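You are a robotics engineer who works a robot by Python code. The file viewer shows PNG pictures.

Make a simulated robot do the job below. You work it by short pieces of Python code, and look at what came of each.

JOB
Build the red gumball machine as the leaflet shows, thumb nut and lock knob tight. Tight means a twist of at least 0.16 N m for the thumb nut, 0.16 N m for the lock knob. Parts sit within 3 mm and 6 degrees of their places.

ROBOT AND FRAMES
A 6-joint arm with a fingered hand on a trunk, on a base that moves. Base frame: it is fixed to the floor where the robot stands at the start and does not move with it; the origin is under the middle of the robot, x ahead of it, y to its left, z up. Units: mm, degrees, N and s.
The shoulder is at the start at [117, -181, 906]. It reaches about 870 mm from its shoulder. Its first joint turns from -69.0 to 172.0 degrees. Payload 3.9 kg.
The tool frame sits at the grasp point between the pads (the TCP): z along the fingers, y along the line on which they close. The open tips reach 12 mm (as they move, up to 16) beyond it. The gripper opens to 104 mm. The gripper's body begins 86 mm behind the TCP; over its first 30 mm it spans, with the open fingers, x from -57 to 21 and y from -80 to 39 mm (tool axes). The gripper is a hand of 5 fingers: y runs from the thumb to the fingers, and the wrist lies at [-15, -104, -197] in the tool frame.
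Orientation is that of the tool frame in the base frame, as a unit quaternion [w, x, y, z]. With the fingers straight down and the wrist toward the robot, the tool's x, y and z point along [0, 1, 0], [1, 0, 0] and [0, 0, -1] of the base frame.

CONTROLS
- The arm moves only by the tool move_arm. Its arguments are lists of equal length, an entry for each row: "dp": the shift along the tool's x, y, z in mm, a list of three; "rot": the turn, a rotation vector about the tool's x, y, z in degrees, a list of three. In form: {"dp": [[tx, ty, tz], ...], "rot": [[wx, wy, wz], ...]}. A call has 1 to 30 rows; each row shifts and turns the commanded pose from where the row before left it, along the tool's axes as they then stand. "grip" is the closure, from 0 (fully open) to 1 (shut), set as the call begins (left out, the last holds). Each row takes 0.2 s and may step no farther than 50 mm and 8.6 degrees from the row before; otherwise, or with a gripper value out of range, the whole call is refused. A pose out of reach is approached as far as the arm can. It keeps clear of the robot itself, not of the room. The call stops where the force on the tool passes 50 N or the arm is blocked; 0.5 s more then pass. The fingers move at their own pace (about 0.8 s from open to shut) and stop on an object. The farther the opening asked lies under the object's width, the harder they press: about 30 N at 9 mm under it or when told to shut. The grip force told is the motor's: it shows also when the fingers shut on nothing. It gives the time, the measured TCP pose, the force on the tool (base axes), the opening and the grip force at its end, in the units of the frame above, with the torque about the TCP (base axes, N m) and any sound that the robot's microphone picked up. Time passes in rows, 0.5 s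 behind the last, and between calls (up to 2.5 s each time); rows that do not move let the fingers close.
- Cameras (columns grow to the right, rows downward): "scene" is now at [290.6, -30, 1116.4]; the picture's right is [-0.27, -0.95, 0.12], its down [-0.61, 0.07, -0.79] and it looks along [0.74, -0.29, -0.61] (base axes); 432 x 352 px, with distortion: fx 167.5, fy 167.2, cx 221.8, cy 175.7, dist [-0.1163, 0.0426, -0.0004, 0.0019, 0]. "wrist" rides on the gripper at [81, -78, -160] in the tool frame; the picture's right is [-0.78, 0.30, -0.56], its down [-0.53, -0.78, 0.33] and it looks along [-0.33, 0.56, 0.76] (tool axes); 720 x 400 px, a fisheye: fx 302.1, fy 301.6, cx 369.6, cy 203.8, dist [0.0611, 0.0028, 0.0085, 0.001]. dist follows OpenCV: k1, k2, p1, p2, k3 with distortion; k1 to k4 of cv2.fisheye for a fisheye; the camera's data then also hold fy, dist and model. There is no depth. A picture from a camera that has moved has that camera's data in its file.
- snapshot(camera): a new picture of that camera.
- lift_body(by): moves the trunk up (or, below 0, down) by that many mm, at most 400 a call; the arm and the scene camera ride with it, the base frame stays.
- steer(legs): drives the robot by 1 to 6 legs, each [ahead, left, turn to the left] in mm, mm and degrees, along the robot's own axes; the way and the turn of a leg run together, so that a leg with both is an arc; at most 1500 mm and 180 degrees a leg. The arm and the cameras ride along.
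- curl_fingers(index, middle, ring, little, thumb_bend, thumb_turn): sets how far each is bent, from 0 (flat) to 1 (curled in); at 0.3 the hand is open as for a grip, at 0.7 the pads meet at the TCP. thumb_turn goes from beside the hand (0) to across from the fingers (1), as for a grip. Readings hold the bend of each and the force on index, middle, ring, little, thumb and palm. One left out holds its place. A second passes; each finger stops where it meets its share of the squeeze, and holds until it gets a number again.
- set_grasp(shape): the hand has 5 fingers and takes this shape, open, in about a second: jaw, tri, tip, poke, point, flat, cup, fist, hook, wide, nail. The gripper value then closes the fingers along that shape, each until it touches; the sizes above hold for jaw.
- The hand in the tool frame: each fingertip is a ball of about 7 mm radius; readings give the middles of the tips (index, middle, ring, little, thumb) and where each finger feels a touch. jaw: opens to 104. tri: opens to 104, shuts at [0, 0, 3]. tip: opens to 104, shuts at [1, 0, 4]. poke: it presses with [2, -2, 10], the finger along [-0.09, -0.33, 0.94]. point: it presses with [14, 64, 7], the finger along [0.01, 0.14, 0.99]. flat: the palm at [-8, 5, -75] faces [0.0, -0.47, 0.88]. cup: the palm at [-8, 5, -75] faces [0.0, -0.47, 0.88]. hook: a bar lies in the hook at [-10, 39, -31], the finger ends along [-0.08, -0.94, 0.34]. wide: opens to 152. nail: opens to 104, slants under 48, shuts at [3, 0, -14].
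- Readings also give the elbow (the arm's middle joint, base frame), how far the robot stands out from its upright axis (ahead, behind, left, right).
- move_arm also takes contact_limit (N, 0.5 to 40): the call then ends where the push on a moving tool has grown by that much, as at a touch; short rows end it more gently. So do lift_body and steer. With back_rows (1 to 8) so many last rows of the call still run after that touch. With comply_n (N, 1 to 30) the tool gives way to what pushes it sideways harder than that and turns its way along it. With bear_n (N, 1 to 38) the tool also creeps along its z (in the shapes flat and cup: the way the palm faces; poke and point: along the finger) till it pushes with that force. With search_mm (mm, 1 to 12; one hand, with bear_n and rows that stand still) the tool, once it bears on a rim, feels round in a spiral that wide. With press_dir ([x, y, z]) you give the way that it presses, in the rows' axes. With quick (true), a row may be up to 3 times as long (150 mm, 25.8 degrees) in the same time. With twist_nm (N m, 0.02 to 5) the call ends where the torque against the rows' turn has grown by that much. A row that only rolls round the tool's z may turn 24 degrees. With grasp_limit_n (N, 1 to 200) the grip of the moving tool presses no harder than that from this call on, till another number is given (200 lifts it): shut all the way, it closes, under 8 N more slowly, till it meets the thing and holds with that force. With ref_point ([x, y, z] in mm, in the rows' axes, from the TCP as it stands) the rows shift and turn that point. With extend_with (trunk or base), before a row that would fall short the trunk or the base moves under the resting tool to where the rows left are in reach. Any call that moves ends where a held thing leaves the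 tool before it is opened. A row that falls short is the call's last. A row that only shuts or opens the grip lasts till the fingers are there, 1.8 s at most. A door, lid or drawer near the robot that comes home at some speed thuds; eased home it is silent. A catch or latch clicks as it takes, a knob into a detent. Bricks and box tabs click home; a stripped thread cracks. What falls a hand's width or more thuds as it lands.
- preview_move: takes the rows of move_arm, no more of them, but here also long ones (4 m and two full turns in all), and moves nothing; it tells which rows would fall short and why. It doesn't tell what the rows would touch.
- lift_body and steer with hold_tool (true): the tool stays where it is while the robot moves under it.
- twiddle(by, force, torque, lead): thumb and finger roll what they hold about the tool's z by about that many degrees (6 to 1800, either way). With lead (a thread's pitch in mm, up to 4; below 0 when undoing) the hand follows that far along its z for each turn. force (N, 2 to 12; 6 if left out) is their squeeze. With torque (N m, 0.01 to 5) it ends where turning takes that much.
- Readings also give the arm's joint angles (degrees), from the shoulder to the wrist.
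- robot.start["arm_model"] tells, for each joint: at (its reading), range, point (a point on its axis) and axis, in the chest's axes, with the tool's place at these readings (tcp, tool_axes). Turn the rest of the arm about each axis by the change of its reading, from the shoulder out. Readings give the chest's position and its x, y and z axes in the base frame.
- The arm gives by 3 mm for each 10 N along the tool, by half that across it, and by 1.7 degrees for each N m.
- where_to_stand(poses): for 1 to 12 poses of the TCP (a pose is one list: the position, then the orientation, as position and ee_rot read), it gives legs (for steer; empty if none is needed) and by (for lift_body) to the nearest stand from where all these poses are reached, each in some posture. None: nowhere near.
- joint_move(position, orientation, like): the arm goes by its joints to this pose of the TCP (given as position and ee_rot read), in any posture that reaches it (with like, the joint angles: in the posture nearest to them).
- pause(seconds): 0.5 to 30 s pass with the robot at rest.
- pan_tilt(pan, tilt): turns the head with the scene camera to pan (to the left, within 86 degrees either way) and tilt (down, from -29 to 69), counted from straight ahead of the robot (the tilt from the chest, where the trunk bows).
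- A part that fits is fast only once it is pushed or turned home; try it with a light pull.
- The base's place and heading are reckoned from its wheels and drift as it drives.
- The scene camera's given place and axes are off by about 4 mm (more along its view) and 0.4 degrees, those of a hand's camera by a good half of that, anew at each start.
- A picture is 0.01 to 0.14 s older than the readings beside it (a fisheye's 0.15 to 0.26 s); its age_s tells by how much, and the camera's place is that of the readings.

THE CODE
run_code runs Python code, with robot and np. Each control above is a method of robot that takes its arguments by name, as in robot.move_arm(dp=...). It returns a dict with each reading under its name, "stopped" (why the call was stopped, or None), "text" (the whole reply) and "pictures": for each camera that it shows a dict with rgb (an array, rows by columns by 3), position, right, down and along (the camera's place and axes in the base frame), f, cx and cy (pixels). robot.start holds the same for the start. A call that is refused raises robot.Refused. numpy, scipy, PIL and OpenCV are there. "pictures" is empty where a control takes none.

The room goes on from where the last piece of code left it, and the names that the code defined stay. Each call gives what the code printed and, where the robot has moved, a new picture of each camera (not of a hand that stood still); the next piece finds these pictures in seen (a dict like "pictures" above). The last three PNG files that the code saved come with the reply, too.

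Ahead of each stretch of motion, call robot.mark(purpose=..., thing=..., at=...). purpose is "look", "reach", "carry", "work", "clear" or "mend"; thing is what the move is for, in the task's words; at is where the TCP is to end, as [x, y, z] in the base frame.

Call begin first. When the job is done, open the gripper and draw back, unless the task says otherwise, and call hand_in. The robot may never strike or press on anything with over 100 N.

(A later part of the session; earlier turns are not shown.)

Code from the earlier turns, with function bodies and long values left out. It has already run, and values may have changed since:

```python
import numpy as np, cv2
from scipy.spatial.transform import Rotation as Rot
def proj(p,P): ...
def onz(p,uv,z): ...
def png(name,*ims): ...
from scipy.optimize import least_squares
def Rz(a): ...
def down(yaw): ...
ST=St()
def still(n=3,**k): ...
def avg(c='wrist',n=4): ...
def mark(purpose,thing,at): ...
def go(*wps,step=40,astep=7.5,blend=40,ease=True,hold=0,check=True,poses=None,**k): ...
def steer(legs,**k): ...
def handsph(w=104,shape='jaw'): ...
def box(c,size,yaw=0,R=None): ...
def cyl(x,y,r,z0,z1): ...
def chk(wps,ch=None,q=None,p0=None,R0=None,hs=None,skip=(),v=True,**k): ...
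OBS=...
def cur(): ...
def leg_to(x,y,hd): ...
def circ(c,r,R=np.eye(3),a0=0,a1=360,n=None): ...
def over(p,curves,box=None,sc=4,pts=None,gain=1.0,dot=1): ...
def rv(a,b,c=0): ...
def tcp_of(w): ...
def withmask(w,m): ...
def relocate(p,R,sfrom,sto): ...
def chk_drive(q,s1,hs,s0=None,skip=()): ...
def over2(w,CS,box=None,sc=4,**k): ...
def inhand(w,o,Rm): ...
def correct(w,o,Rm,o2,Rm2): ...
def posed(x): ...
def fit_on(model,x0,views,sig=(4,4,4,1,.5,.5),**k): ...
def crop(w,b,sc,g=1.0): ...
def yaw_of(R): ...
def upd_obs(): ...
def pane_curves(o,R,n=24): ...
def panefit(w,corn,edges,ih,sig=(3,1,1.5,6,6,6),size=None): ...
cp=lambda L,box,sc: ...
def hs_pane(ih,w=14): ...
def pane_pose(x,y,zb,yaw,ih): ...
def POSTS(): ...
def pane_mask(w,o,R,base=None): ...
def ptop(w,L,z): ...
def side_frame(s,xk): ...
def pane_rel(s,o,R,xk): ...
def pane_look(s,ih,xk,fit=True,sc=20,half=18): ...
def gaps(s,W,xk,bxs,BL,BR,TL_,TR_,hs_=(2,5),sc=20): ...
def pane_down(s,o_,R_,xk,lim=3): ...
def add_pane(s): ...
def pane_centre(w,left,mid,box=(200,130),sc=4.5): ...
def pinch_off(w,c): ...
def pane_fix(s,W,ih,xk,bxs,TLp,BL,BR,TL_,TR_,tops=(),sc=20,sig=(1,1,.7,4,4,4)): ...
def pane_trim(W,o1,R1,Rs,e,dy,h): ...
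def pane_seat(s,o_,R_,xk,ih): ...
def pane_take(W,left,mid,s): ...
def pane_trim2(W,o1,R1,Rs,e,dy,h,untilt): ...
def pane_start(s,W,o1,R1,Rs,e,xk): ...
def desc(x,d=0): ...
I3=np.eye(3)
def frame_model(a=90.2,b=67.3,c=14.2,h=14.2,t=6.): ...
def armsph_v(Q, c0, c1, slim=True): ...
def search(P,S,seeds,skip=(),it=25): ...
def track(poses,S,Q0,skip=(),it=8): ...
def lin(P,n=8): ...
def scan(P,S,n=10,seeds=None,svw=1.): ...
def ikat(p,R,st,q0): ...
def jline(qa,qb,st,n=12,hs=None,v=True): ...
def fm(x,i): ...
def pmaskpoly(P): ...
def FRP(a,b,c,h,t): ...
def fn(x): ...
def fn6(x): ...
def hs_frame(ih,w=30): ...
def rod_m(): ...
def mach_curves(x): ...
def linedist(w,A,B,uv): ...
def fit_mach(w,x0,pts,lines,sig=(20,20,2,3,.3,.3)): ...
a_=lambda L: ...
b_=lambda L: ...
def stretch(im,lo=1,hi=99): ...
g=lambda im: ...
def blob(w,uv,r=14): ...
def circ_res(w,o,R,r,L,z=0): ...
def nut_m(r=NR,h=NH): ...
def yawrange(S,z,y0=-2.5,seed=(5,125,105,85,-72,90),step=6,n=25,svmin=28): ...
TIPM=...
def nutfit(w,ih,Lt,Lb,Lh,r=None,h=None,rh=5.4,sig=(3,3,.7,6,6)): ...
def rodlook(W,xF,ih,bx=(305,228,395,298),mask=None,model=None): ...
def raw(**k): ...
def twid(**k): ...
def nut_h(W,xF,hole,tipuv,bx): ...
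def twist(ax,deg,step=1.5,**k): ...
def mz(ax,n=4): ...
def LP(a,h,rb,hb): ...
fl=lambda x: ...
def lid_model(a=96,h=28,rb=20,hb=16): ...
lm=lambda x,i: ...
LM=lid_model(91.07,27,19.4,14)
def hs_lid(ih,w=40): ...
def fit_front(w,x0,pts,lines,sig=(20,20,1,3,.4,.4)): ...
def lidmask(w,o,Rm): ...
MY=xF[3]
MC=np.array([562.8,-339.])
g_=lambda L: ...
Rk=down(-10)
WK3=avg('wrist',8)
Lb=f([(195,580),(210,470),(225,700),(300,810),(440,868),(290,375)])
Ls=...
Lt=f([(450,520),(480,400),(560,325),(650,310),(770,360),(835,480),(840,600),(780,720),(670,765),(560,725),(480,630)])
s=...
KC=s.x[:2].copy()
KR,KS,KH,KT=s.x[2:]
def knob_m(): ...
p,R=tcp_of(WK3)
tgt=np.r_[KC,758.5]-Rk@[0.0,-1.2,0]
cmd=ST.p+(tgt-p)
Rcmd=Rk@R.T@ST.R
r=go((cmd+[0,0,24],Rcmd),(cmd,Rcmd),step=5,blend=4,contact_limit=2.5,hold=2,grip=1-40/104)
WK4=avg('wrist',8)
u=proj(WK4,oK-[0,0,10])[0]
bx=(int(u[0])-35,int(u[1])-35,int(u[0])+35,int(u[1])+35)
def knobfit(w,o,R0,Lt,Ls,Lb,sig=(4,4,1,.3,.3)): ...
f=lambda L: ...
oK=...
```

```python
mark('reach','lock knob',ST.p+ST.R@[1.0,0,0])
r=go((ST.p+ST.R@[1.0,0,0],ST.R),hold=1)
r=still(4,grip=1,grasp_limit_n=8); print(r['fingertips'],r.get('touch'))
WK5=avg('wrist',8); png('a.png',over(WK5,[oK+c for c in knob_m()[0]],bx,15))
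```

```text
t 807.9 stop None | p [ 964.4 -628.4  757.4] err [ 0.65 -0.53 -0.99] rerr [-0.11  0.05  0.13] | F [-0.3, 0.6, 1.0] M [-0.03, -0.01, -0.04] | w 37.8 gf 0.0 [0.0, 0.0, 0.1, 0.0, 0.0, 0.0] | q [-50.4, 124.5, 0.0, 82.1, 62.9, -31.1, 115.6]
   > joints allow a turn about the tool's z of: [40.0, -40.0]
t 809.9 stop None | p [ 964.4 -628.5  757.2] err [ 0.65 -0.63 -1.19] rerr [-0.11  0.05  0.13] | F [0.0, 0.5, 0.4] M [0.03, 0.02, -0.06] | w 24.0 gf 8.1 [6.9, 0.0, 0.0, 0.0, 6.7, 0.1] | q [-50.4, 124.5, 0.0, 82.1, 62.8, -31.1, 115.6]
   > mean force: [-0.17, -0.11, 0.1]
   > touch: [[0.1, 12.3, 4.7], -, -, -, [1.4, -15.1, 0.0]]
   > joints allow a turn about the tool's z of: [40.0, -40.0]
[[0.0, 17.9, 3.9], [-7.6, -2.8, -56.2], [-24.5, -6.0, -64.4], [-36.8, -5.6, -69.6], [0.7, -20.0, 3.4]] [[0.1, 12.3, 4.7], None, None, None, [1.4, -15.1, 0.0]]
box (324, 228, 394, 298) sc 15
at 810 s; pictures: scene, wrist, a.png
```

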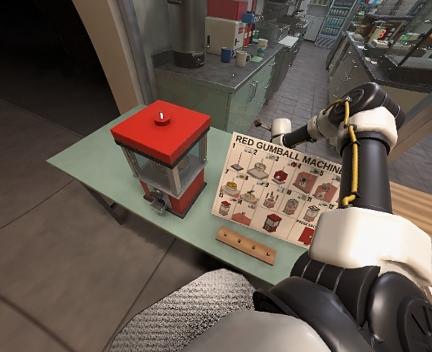

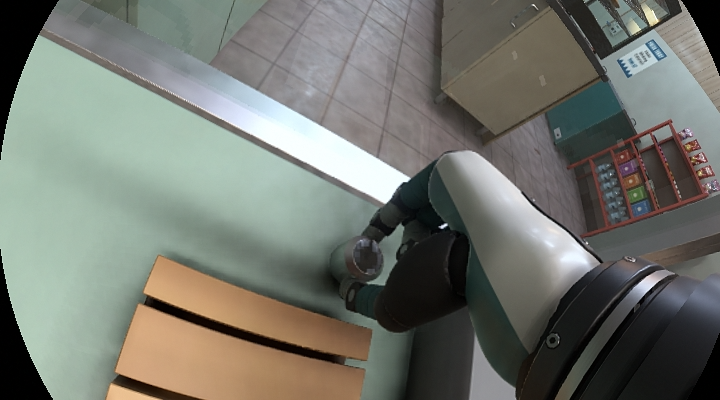

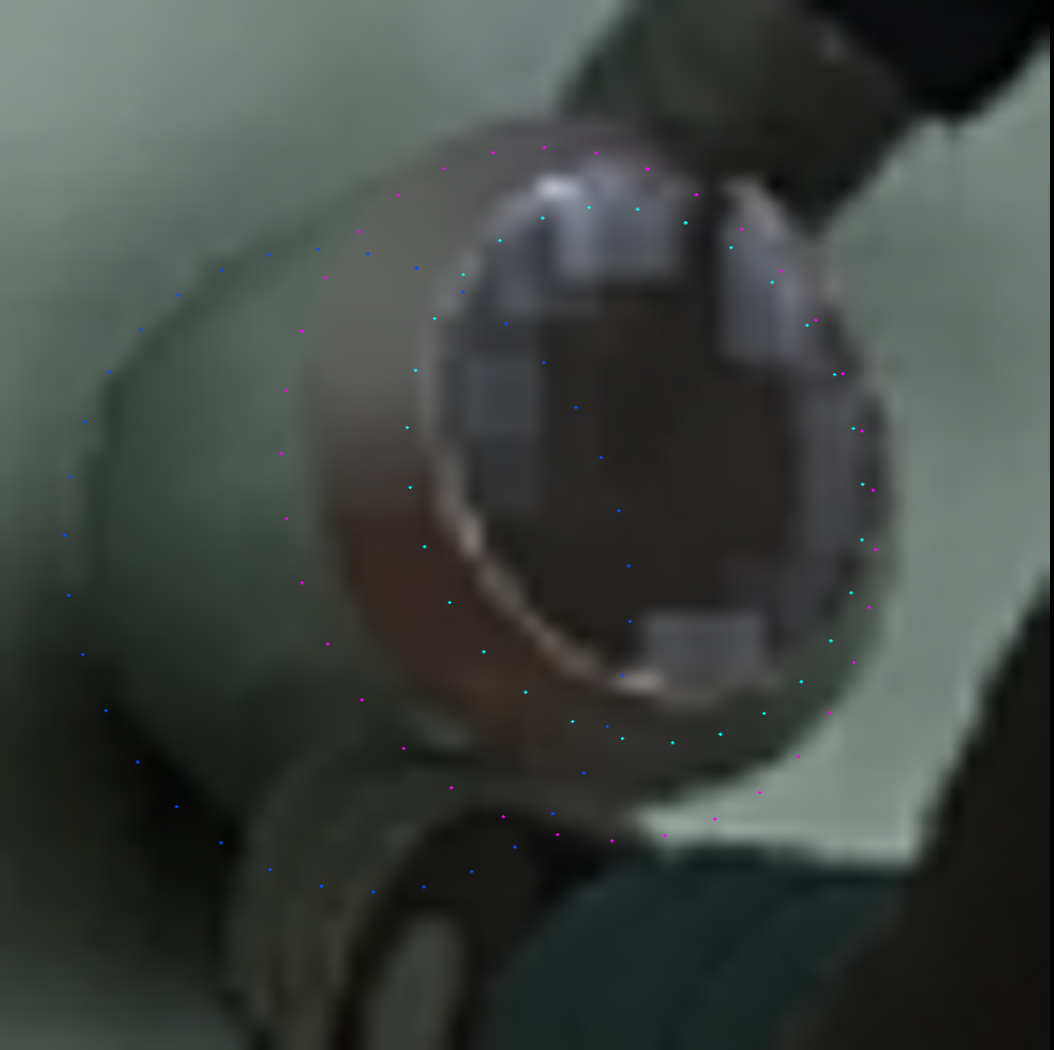

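```python
oK2,RK2=knobfit(WK5,oK,I3,f([(420,420),(440,300),(500,215),(600,162),(893,480),(700,703),(580,675),(465,550)]),f([(305,400),(335,570),(400,680),(650,812),(790,750),(870,620),(560,118),(440,150)]),f([(88,520),(105,385),(200,275)]),sig=(4,4,.7,4,4))
ihK=inhand(WK5,oK2,RK2@Rz(yaw_of(ST.R)))
st=cur(); S8=np.array([-170,-520,60,153.]); T8=(np.r_[MC+[3,0],1132],down(12)); T8p=relocate(*T8,S8,st); print(T8p[0],yaw_of(T8p[1]))
w=[(ST.p+[0,0,25],ST.R),(ST.p+[0,0,140],ST.R),T8p]
rr=chk(w,hs=handsph(30,'tip'),skip=('table','prack'),blend=15); chk_drive(rr['q'],S8,handsph(30,'tip'))
Y=yawrange(np.array([S8]),1085,y0=12); print(Y)
```

```text
knob [ 964.97 -626.99  763.55] axis [1.2 0.7] in hand [ 1.31  0.34 -5.51] res 1.8
[ 898.67 -572.   1132.  ] 7.200000000000002
err 0.0 sv 43 margin 8 dq 8 q [ -2. 139.  88. 108. -57.  59.] {'bin': (13, 31), 'leaflet': (35, 45), 'glass': (91, 19), 'lid': (228, 3)}
drive {'rod': (22, 37), 'boss': (34, 21), 'lid': (47, 21), 'frame': (77, 21)} basepen 0
{(np.float64(-170.0), np.float64(-520.0), np.float64(60.0), np.float64(153.0)): (np.float64(60.0), np.float64(24.0), np.float64(51.46656733306512), array([  1.38, 132.46,  95.03,  97.39, -56.83,  65.92]))}
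at 810 s; pictures: none, as the robot has not moved
```

```python
Sx=np.array([[x,y,60,153.] for x in(-190,-170,-150) for y in (-520,-500,-480,-460)])
Y=yawrange(Sx,1086,y0=12)
for k,v in Y.items(): print(np.array(k),v[0],v[1],round(v[2]),v[3].round())
```

```text
[-190. -520.   60.  153.] 54.0 24.0 48 [ -2. 134.  90. 101. -55.  62.]
[-190. -500.   60.  153.] 60.0 36.0 50 [  2. 129.  92.  97. -58.  62.]
[-190. -480.   60.  153.] 66.0 48.0 50 [  7. 125.  93.  92. -62.  61.]
[-190. -460.   60.  153.] 66.0 60.0 49 [ 12. 119.  95.  88. -67.  59.]
[-170. -520.   60.  153.] 60.0 24.0 51 [  1. 133.  95.  98. -57.  66.]
[-170. -500.   60.  153.] 66.0 36.0 52 [  6. 128.  97.  93. -61.  65.]
[-170. -480.   60.  153.] 72.0 48.0 51 [ 11. 122.  99.  89. -66.  64.]
[-170. -460.   60.  153.] 72.0 60.0 47 [ 16. 116. 100.  85. -71.  62.]
[-150. -520.   60.  153.] 66.0 24.0 54 [  5. 132. 100.  95. -59.  69.]
[-150. -500.   60.  153.] 72.0 36.0 54 [  9. 126. 102.  91. -64.  68.]
[-150. -480.   60.  153.] 78.0 48.0 51 [ 15. 120. 103.  87. -69.  67.]
[-150. -460.   60.  153.] 18.0 60.0 44 [ 21. 114. 105.  82. -76.  65.]
at 810 s; pictures: none, as the robot has not moved
```

```python
S8=np.array([-175,-482,60,153.]); T8=(np.r_[MC+[3,0],1132],down(10)); T8p=relocate(*T8,S8,st); print(T8p[0],yaw_of(T8p[1]))
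w=[(ST.p+[0,0,25],ST.R),(ST.p+[0,0,140],ST.R),T8p]
rr=chk(w,hs=handsph(30,'tip'),skip=('table','prack'),blend=15); chk_drive(rr['q'],S8,handsph(30,'tip'))
assert rr['err']<1 and rr['m']>5
mark('carry','lock knob',T8[0])
r=go(*w,step=32,blend=15)
assert r['finger forces'][4]>4 and r['width']>18
r=steer([leg_to(*S8[:3])])
W=avg('wrist',8); WK6=W
KM=np.maximum(TIPM,pmaskpoly([(324,240),(345,228),(385,228),(390,295),(324,295)]).astype(np.uint8))
xL,CS=fit_on(LM,np.array([*MC,1053.5,-2.6]),[withmask(W,KM)],sig=(10,10,2,2,.5,.5))
png('a.png',over2(W,CS,(150,130,480,400),4)); png('b.png',np.array(crop(W,(300,228,390,298),15)))
```

```text
[ 900.47 -610.29 1132.  ] 5.200000000000002
err 0.0 sv 43 margin 15 dq 8 q [  4. 132.  91. 100. -62.  60.] {'bin': (13, 31), 'leaflet': (35, 45), 'glass': (91, 19), 'frame': (229, 47)}
drive {'rod': (24, 37), 'boss': (35, 21), 'lid': (48, 21), 'frame': (78, 21)} basepen 0
t 813.0 stop None | p [ 900.9 -611.3 1133.5] err [ 0.43 -1.01  1.5 ] rerr [-0.08 -0.08  0.07] | F [0.0, 1.1, -0.3] M [0.01, 0.01, -0.02] | w 24.0 gf 7.9 [6.8, 0.0, 0.0, 0.0, 6.7, 0.0] | q [4.1, 132.2, 0.0, 90.5, 100.5, -62.2, 59.8]
   > touch: [[0.1, 13.1, 3.6], -, -, -, [0.8, -15.0, 1.2]]
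   > joints allow a turn about the tool's z of: [40.0, -70.0]
t 815.7 stop None | p [ 571.2 -339.2 1133.5] err [0. 0. 0.] rerr [0. 0. 0.] | F [-0.3, -0.6, 0.0] M [-0.01, 0.02, -0.01] | w 24.0 gf 8.6 [6.8, 0.0, 0.1, 0.0, 6.6, 0.0] | q [3.9, 132.4, 0.0, 90.4, 100.7, -62.2, 59.7]
   > touch: [[-0.3, 12.9, 3.8], -, -, -, [1.0, -15.2, 1.2]]
   base [-170.0, -484.0, 60.1] chest [-160.9, -471.1, 1099.4] out [535.0, 304.0, 289.0, 629.0]
x [ 553.97 -331.23 1055.04   -1.95   -0.3     0.12] 
 sd [0.12 0.1  0.26 0.1  0.28 0.23] n [89] mad [0.08]
box (150, 130, 480, 400) sc 4
at 816 s; pictures: scene, wrist, a.png, b.png
```

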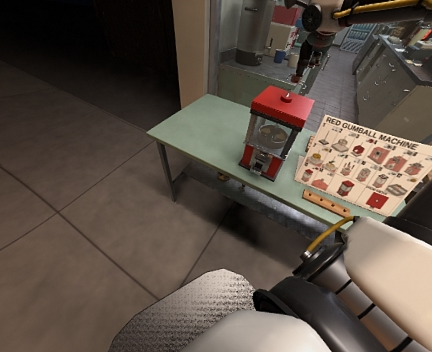

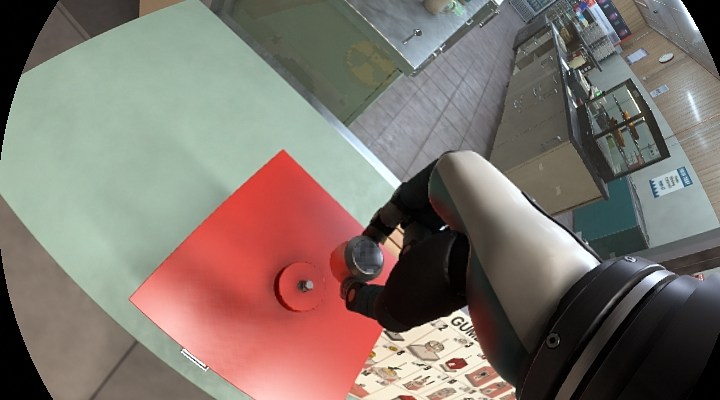

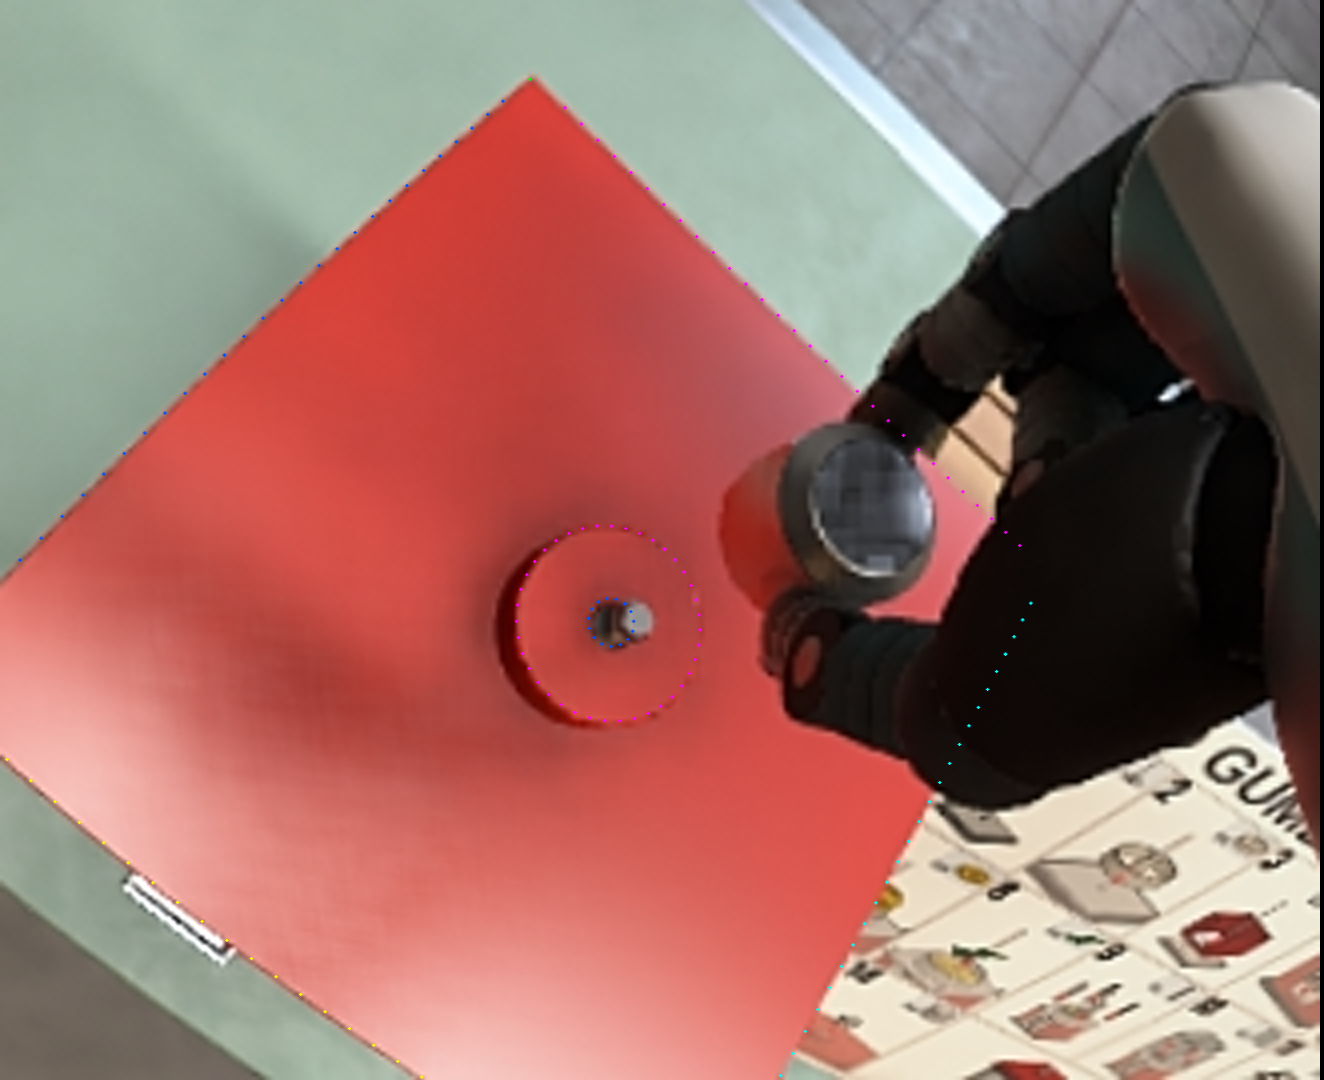

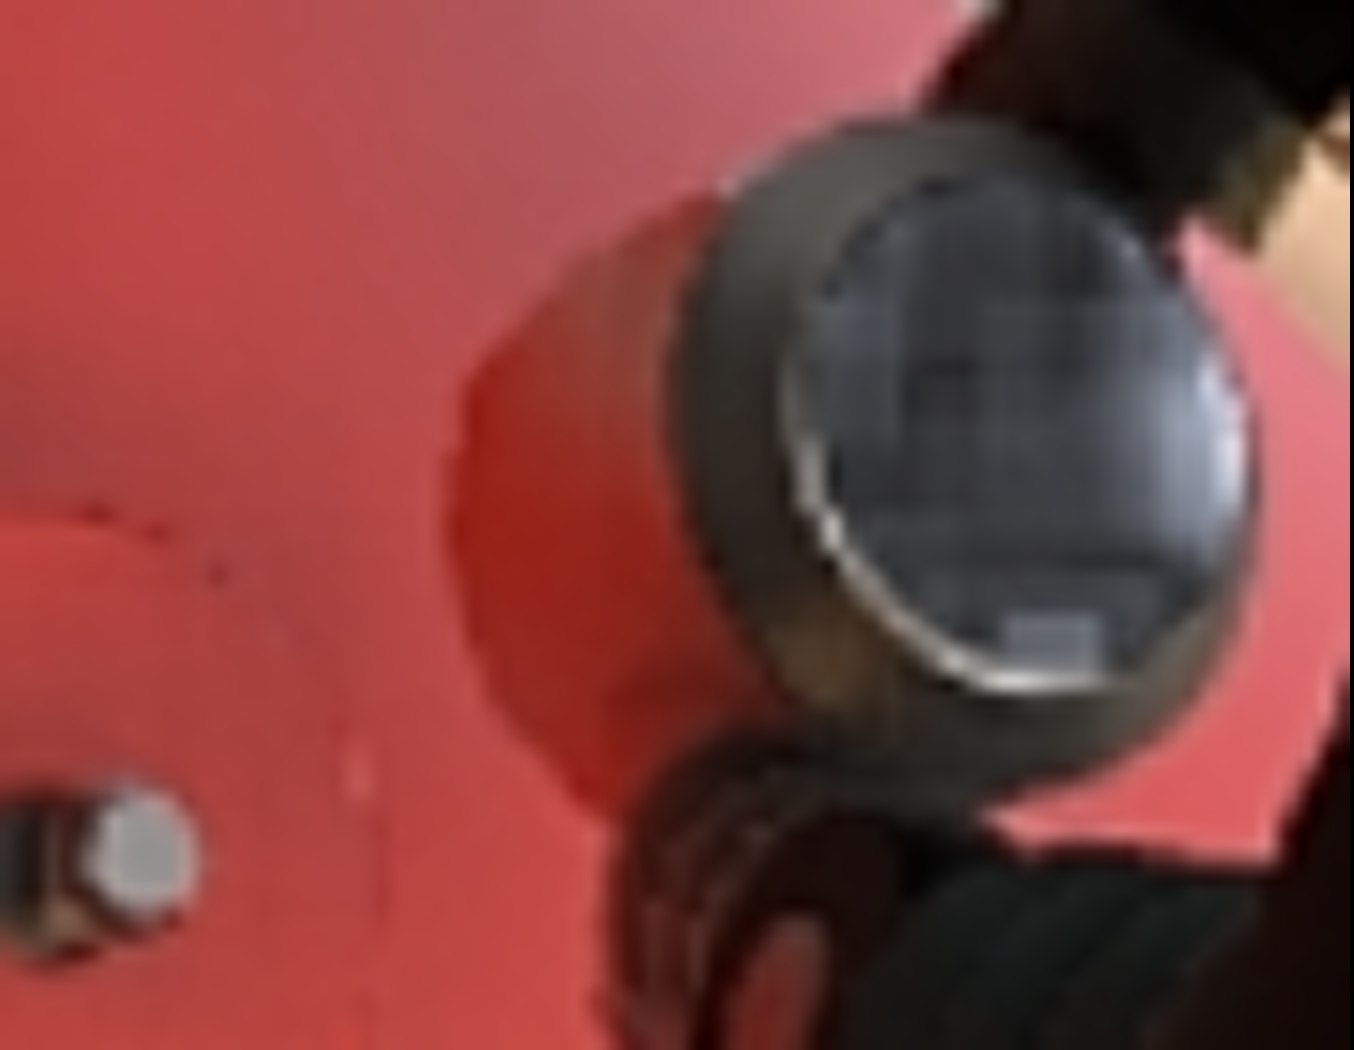

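```python
f=lambda L:cp(L,(300,228),15); p,R=tcp_of(W)
oK,RK=knobfit(W,p+R@ihK[0],R@ihK[1],f([(785,390),(810,275),(870,200),(970,165),(1250,440),(1245,530),(1060,698),(945,672),(820,540)]),f([(663,400),(690,540),(760,670),(1010,805),(1140,750),(1225,640),(920,117),(800,150),(700,240)]),f([(445,510),(465,385),(540,300),(470,660),(540,770)]),sig=(3,3,.7,4,4))
ihK=inhand(W,oK,RK)
oL,RL_=posed(xL); tip=onz(W,f([(143,850)]),oL[2]+29); dtipL=tip-oL; print(tip,dtipL,oK+RK@[0,0,-KH],np.degrees(R[:2,2]))
png('b.png',over(W,[oK+c@RK.T for c in knob_m()[0]],(300,228,390,298),15))
```

```text
knob [ 571.64 -337.36 1140.  ] axis [2.4 1.5] in hand [ 1.49  0.39 -5.79] res 1.5
[ 552.91 -331.21 1084.04] [-1.06  0.03 29.  ] [ 570.65 -337.97 1116.38] [ 0.   -0.01]
box (300, 228, 390, 298) sc 15
at 816 s; pictures: b.png
```

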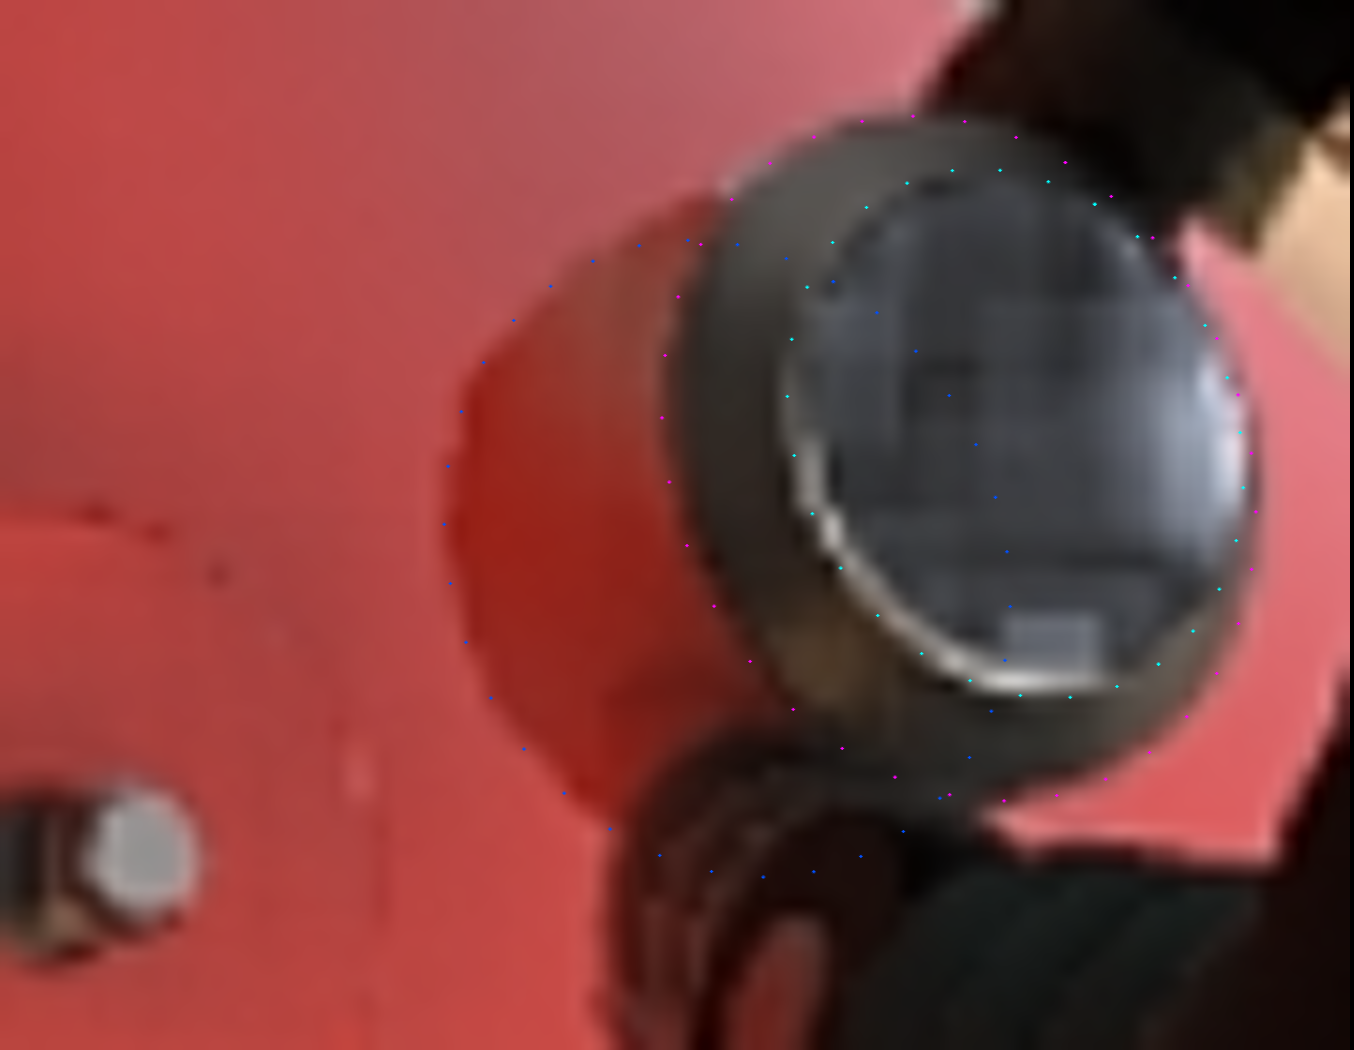

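```python
MC=xL[:2].copy(); upd_obs(); [add_pane(s) for s in 'KLRF']; OBS['frame']=box([*MC,1017],[184,184,14],MY); OBS['lid']=box([*MC,1039],[184,184,30],MY); OBS['boss']=cyl(MC[0],MC[1],20,1053,1068)
Rfix=Rot.from_rotvec(0.7*np.cross(RK[:,2],[0,0,1])).as_matrix(); RK2=Rfix@RK
t=correct(W,oK,RK,tip+[0,0,4.5]+RK2@[0,0,KH],RK2); print(t[0]-ST.p)
def knoblook(W,xL,ih,bx=(300,228,390,298)):
    xL,CS=fit_on(LM,xL,[withmask(W,KM)],sig=(4,4,2,2,.5,.5),v=False); o,R_=posed(xL)
    p,R=tcp_of(W); oN=p+R@ih[0]; RN=R@ih[1]; tp=o+R_@[0,0,29]+np.r_[dtipL[:2]-RL_[:2,2]*29,0]; b=oN+RN@[0,0,-KH]
    print('lid',xL.round(2),'tip',tp.round(2),'bore',b.round(2),'off',(tp-b).round(2),'axis',np.degrees(RN[:2,2]-R_[:2,2]).round(1))
    png('b.png',over(W,[tp+circ([0,0,z],3.8,n=20) for z in (0,-15)]+[o+circ([0,0,14],19.4,n=40)@R_.T]+[oN+c@RN.T for c in knob_m()[0]],bx,15)); return xL,tp,b
mark('carry','lock knob',t[0])
r=go((t[0]+[0,0,14],t[1]),t,step=7,blend=4,contact_limit=2,hold=2)
W=avg('wrist',8); WK7=W; xL,tp,b=knoblook(W,xL,ihK)
```

```text
[-18.26   6.44 -27.84]
t 818.0 stop None | p [ 554.7 -332.9 1104.2] err [ 1.76 -0.14 -1.46] rerr [-0.13 -0.11  0.09] | F [-0.1, -0.1, 0.1] M [0.04, 0.0, 0.0] | w 24.0 gf 8.1 [6.7, 0.1, 0.0, 0.0, 6.7, 0.0] | q [8.1, 126.2, 0.0, 100.5, 89.2, -64.1, 69.5]
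   > mean force: [0.44, -0.07, -0.19]
   > touch: [[-0.1, 13.0, 3.9], -, -, -, [0.9, -14.6, 1.3]]
   > joints allow a turn about the tool's z of: [50.0, -80.0]
lid [ 553.34 -332.53 1053.66   -1.53   -0.14   -1.41] tip [ 551.5  -332.58 1082.65] bore [ 553.31 -331.29 1086.9 ] off [-1.81 -1.29 -4.26] axis [2.1 0.4]
box (300, 228, 390, 298) sc 15
at 818 s; pictures: scene, wrist, b.png
```

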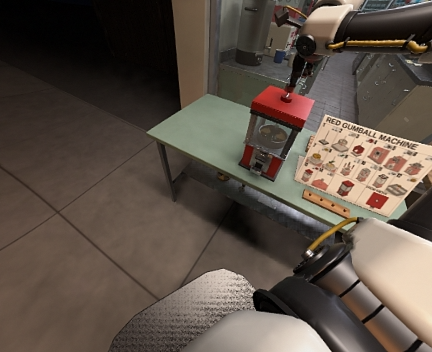

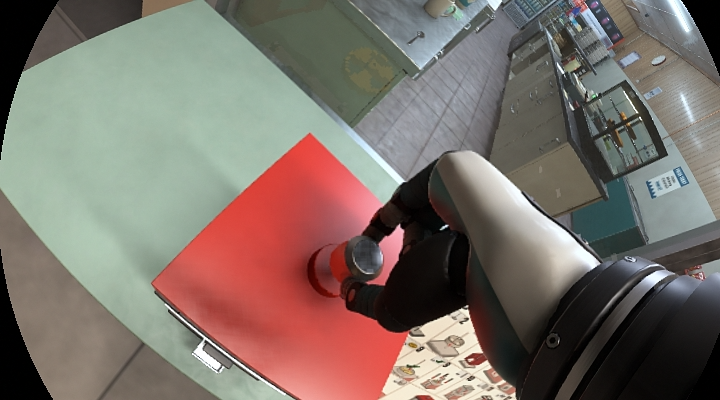

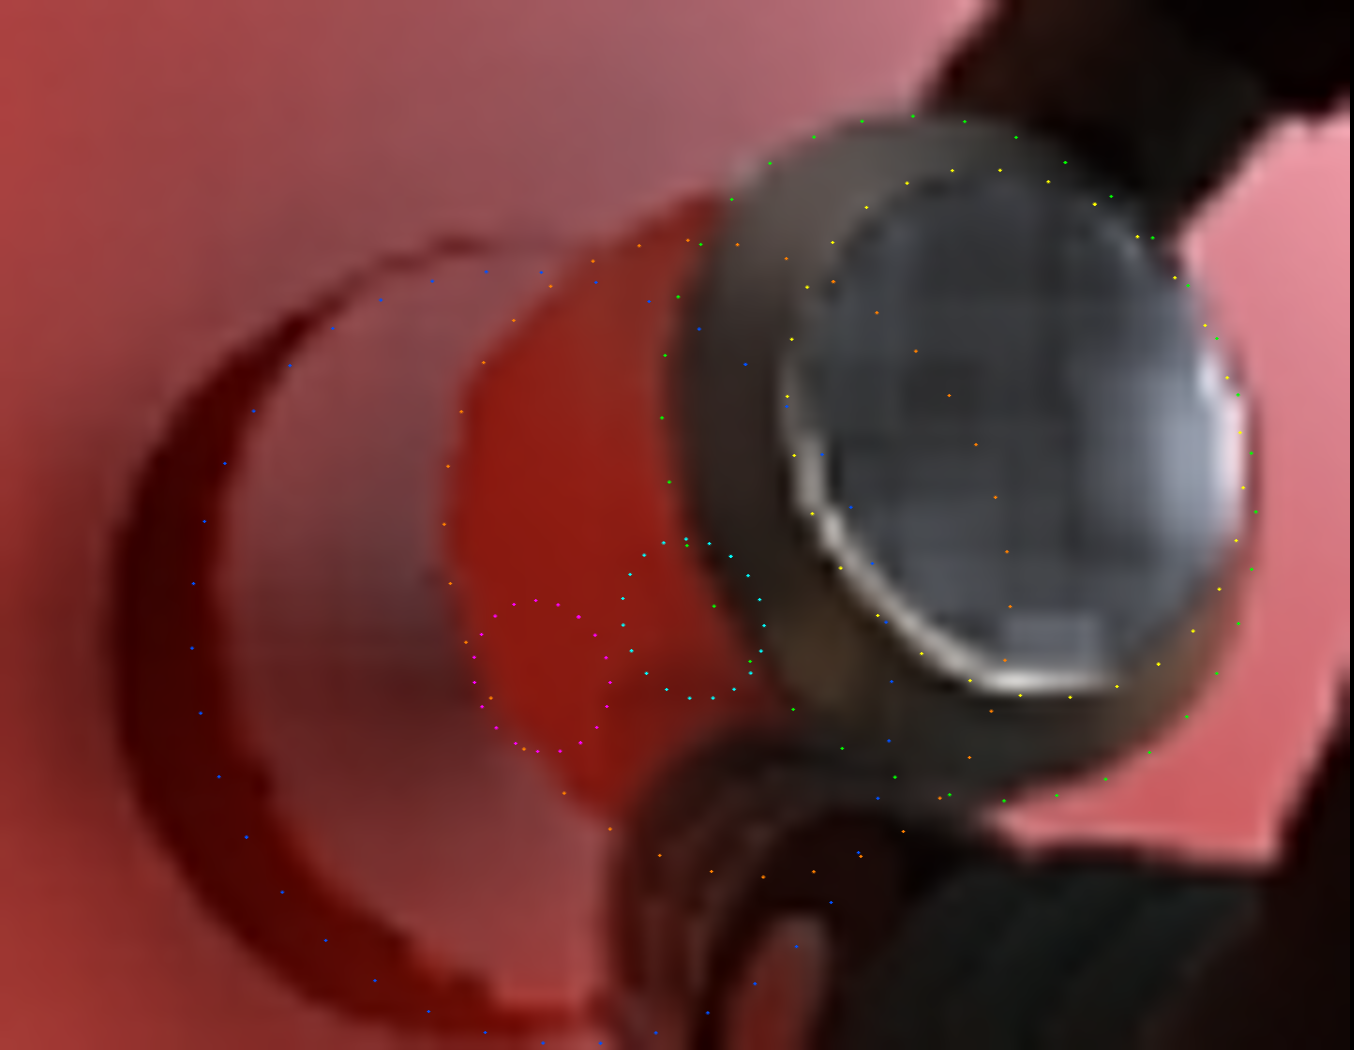

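```python
import inspect
W=avg('wrist',6); WK8=W
print(tcp_of(W)[0].round(2))
png('a.png',W['rgb'])
bx=(290,205,410,305)
png('b.png',crop(W,bx,10,1.3))
```

```text
[ 553.66 -332.52 1104.74]
at 818 s; pictures: a.png, b.png
```

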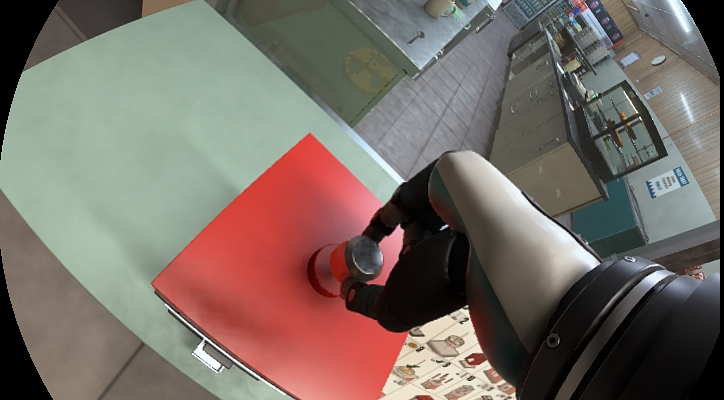

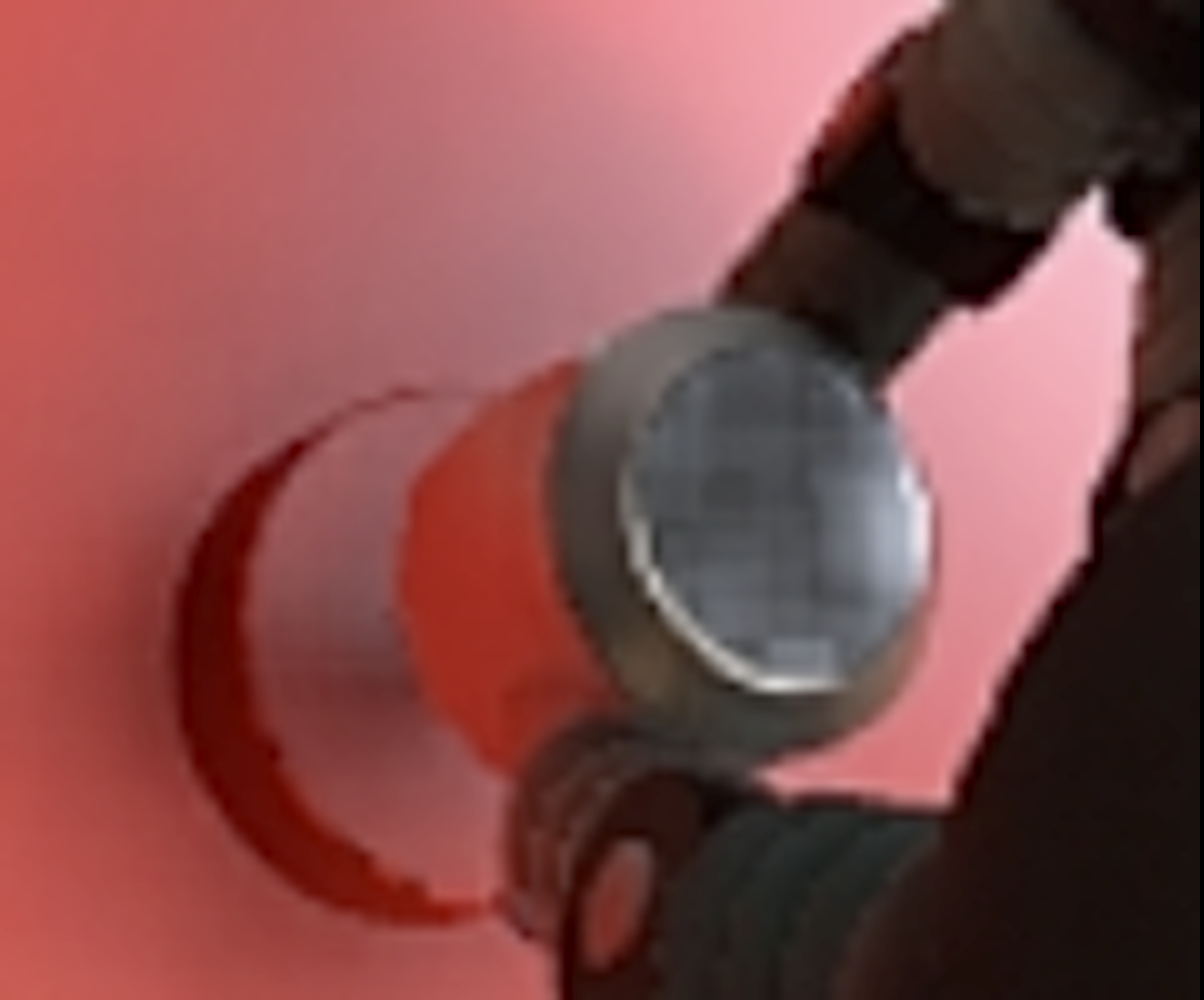

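```python
Lt=cp([(245,600),(262,510),(310,440),(380,398),(440,392),(250,700),(290,800),(360,875),(440,905)],bx,10)
Lb=cp([(175,650),(190,560),(230,490),(195,780),(260,870),(340,915),(410,925)],bx,10)
I3=np.eye(3)
for zt in (1066.5,1067.6,1068.5):
  for fixr in (True,False):
    def res(x):
        r=19.7 if fixr else x[2]
        return np.r_[circ_res(W,np.array([x[0],x[1],zt]),I3,r,Lt),circ_res(W,np.array([x[0],x[1],zt-x[3]]),I3,r,Lb),(x[2]-19.7)*.05]
    s=least_squares(res,[553,-332,19.7,14]); print(zt,fixr,s.x.round(2),np.abs(s.fun).max().round(2))
Kt=cp([(625,480),(660,390),(760,345),(860,390),(925,520),(890,645),(790,690),(690,640),(640,570)],bx,10)
Ks=cp([(550,480),(575,385),(640,325),(720,305),(560,600),(610,690)],bx,10)
Kb=cp([(398,580),(410,490),(470,410),(415,680),(480,765)],bx,10)
p,R=tcp_of(W); oN=p+R@ihK[0]; RN=R@ihK[1]
a,b=knobfit(W,oN,RN,Kt,Ks,Kb); print(oN,a+b@[0,0,-KH], oN+RN@[0,0,-KH]); print(dtipL,RL_[:2,2])
png('a.png',crop(W,(290,115,340,160),16)); png('b.png',crop(W,(135,260,185,305),16))
```

```text
1066.5 True [ 555.1  -332.74   19.7    12.41] 0.77
1066.5 False [ 555.33 -332.99   19.97   12.38] 0.69
1067.6 True [ 554.64 -332.49   19.7    12.32] 0.74
1067.6 False [ 554.78 -332.64   19.86   12.31] 0.69
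1068.5 True [ 554.27 -332.28   19.7    12.25] 0.71
1068.5 False [ 554.33 -332.35   19.77   12.25] 0.69
knob [ 553.87 -331.22 1110.13] axis [0.8 0.3] in hand [ 1.3   0.61 -5.36] res 2.0
[ 553.6  -331.08 1110.56] [ 553.56 -331.32 1086.48] [ 553.31 -331.29 1086.9 ]
[-1.06  0.03 29.  ] [0.   0.01]
at 818 s; pictures: a.png, b.png
```

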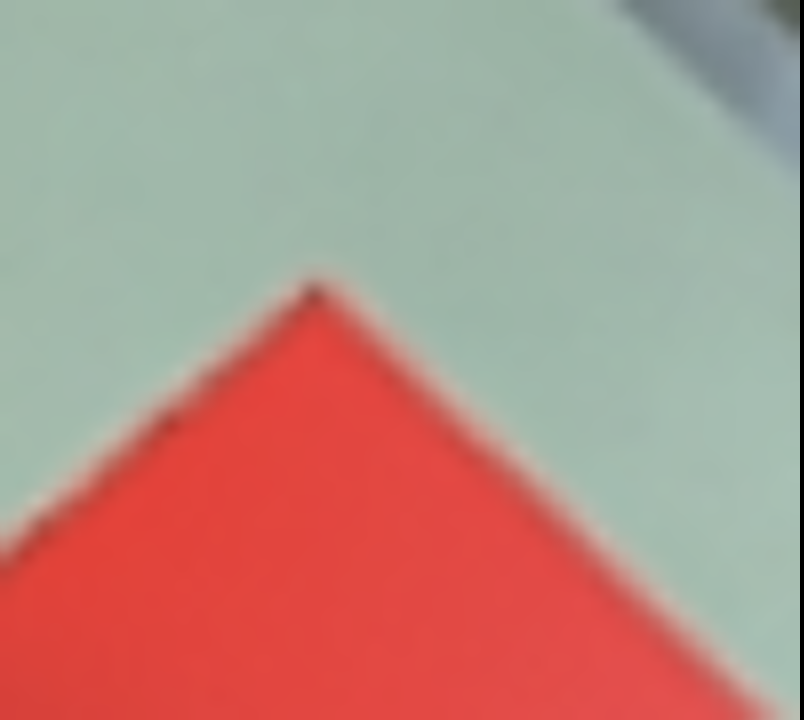

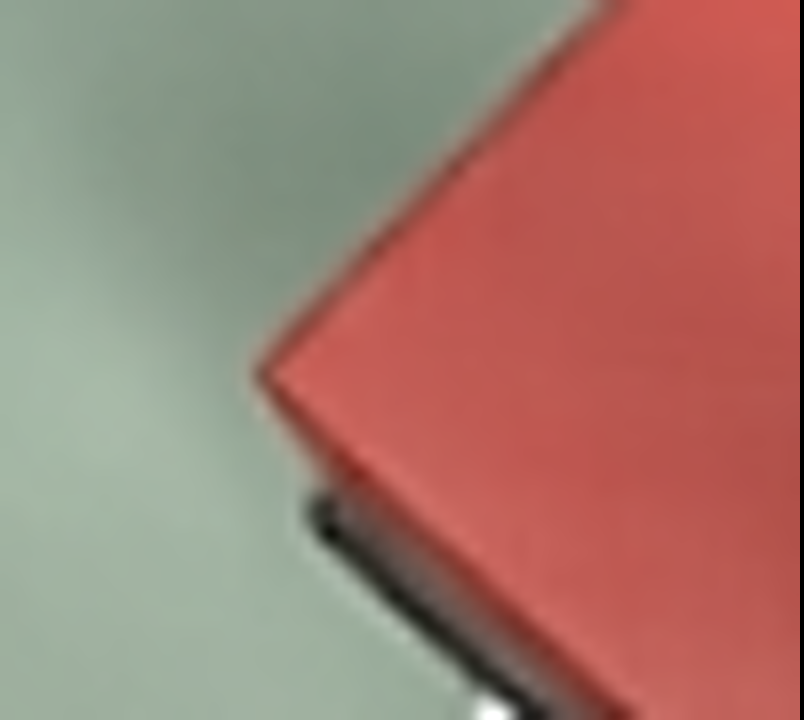

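```python
c1=cp([(320,275)],(290,115,340,160),16)[0]; c2=cp([(258,372)],(135,260,185,305),16)[0]
for z in (1052.5,1053.5,1054.5):
    A=onz(W,c1,z); B=onz(W,c2,z); A=np.ravel(A);B=np.ravel(B); d=A-B; n=np.array([d[1],-d[0],0]); 
    print(z,A.round(1),B.round(1),np.linalg.norm(d).round(1),np.degrees(np.arctan2(d[1],d[0])).round(1),((A+B)/2+n/2).round(1))
print([ (np.min(c,0).round(1),np.max(c,0).round(1)) for c in (LM[0] if isinstance(LM,tuple) else LM)][:6])
```

```text
1052.5 [ 650.3 -244.5 1052.5] [ 467.9 -238.6 1052.5] 182.6 -1.8 [ 556.2 -332.8 1052.5]
1053.5 [ 649.4 -244.6 1053.5] [ 467.8 -238.8 1053.5] 181.7 -1.8 [ 555.7 -332.5 1053.5]
1054.5 [ 648.5 -244.7 1054.5] [ 467.8 -238.9 1054.5] 180.8 -1.8 [ 555.2 -332.2 1054.5]
[(array([-80.1, -91.1,   0. ]), array([ 80.1, -91.1,   0. ])), (array([ 91.1, -80.1,   0. ]), array([91.1, 80.1,  0. ])), (array([-80.1,  91.1,   0. ]), array([80.1, 91.1,  0. ])), (array([-91.1, -80.1,   0. ]), array([-91.1,  80.1,   0. ])), (array([-80.1, -91.1, -27. ]), array([ 80.1, -91.1, -27. ])), (array([ 91.1, -80.1, -27. ]), array([ 91.1,  80.1, -27. ]))]
at 818 s; pictures: none, as the robot has not moved
```

```python
p0=ST.p.copy(); R0=ST.R.copy()
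mark('carry','lock knob',p0+[0.6,-1.2,-14])
r=go((p0+[0.6,-1.2,-2],R0),(p0+[0.6,-1.2,-15],R0),step=1.5,blend=1,contact_limit=2)
W=avg('wrist',4); print(tcp_of(W)[0].round(2)); png('b.png',crop(W,bx,10,1.3))
```

```text
t 820.8 stop stopped in row 12: the force on the tool changed by as much as was asked; the commanded pose now lies on the row's line, as far along as the tool got | p [ 554.2 -333.7 1092.6] err [0.66 0.26 1.94] rerr [-0.13 -0.11  0.09] | F [0.5, -0.4, -0.2] M [0.01, 0.02, -0.02] | w 23.6 gf 7.7 [7.3, 0.1, 0.0, 0.0, 7.4, 0.1] | q [8.2, 123.8, 0.0, 101.7, 86.3, -64.7, 70.7]
   > touch: [[0.2, 13.3, 3.5], -, -, -, [0.9, -14.6, 1.0]]
   > joints allow a turn about the tool's z of: [50.0, -80.0]
   > stopped in row 12: the force on the tool changed by as much as was asked; the commanded pose now lies on the row's line, as far along as the tool got
[ 556.18 -334.99 1091.76]
at 821 s; pictures: scene, wrist, b.png
```

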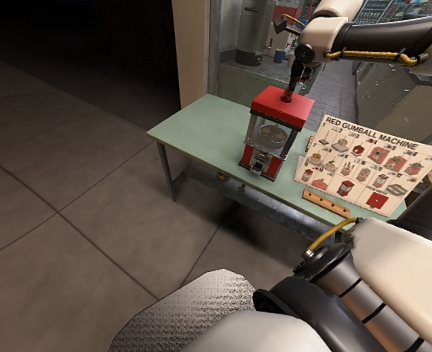

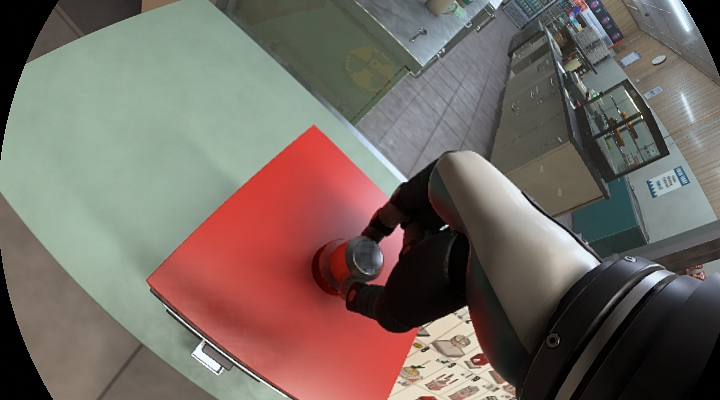

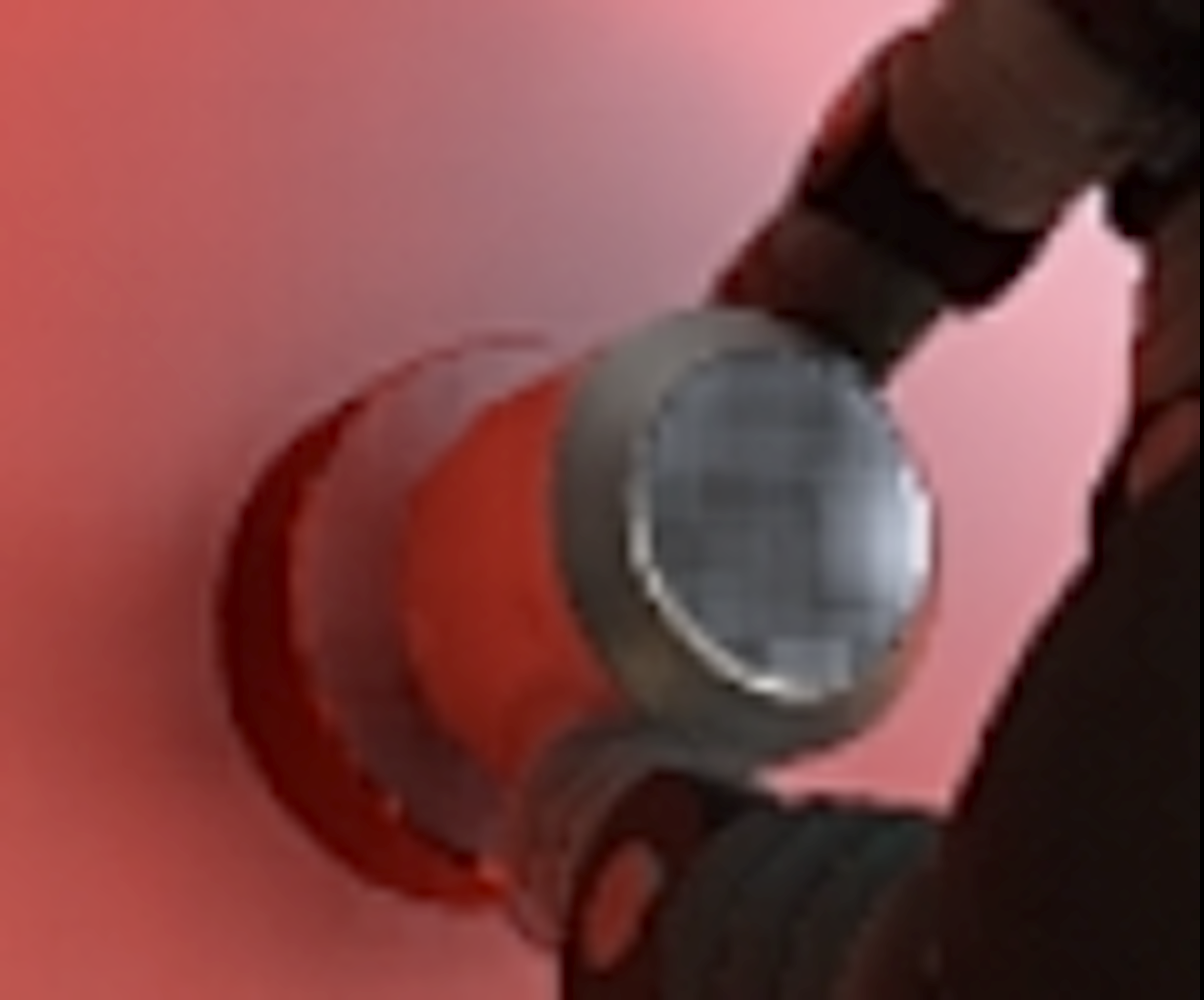

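```python
mark('work','lock knob',ST.p)
r=still(5,bear_n=2.5,comply_n=1)
W=avg('wrist',4); print(tcp_of(W)[0].round(2)); png('b.png',crop(W,bx,10,1.3)); print(r['text'])
```

```text
t 821.9 stop None | p [ 554.1 -333.7 1092.1] err [-0.1  0.  -0.5] rerr [ 0.    0.   -0.16] | F [0.7, -0.9, 3.2] M [0.02, -0.02, 0.0] | w 23.8 gf 8.2 [7.9, 0.0, 0.1, 0.1, 7.5, 0.1] | q [8.2, 123.6, 0.0, 101.8, 86.0, -64.7, 70.9]
   > mean force: [0.73, -1.19, 1.8]
   > touch: [[0.2, 12.4, 4.1], -, -, -, [0.8, -14.8, 1.8]]
   > joints allow a turn about the tool's z of: [50.0, -80.0]
[ 555.82 -334.7  1091.64]
time_s: 821.9
position: [554.1, -333.7, 1092.1]
ee_rot: [0.008, 0.64, 0.768, 0.016]
force: [0.7, -0.9, 3.2]
mean force: [0.73, -1.19, 1.8]
moment: [0.02, -0.02, 0.0]
width: 23.8
finger_force: 8.2
shape: tip
bend: [0.61, 1.0, 1.0, 1.0, 0.6, 1.0]
finger forces: [7.9, 0.0, 0.1, 0.1, 7.5, 0.1]
fingertips: [[0.0, 17.9, 3.9], [-8.6, -2.0, -58.4], [-25.1, -3.6, -66.0], [-36.8, -6.2, -69.3], [0.0, -20.0, 2.3]]
touch: [[0.2, 12.4, 4.1], -, -, -, [0.8, -14.8, 1.8]]
joint angles: [8.2, 123.6, 0.0, 101.8, 86.0, -64.7, 70.9]
elbow: [274.1, -636.1, 1274.9]
joints allow a turn about the tool's z of: [50.0, -80.0]
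trunk travel left (down, up): [-203.0, 254.0]
robot x, y, heading: [-170.1, -484.0, 60.1]
stands out: [529.0, 304.0, 289.0, 610.0]
chest position: [-160.9, -471.5, 1099.4]
chest axes: [[0.4884, 0.8562, -0.1683], [-0.8685, 0.4958, 0.0019], [0.085, 0.1452, 0.9857]]
head pan, tilt: [-32.0, 42.1]
at 822 s; pictures: scene, wrist, b.png
```

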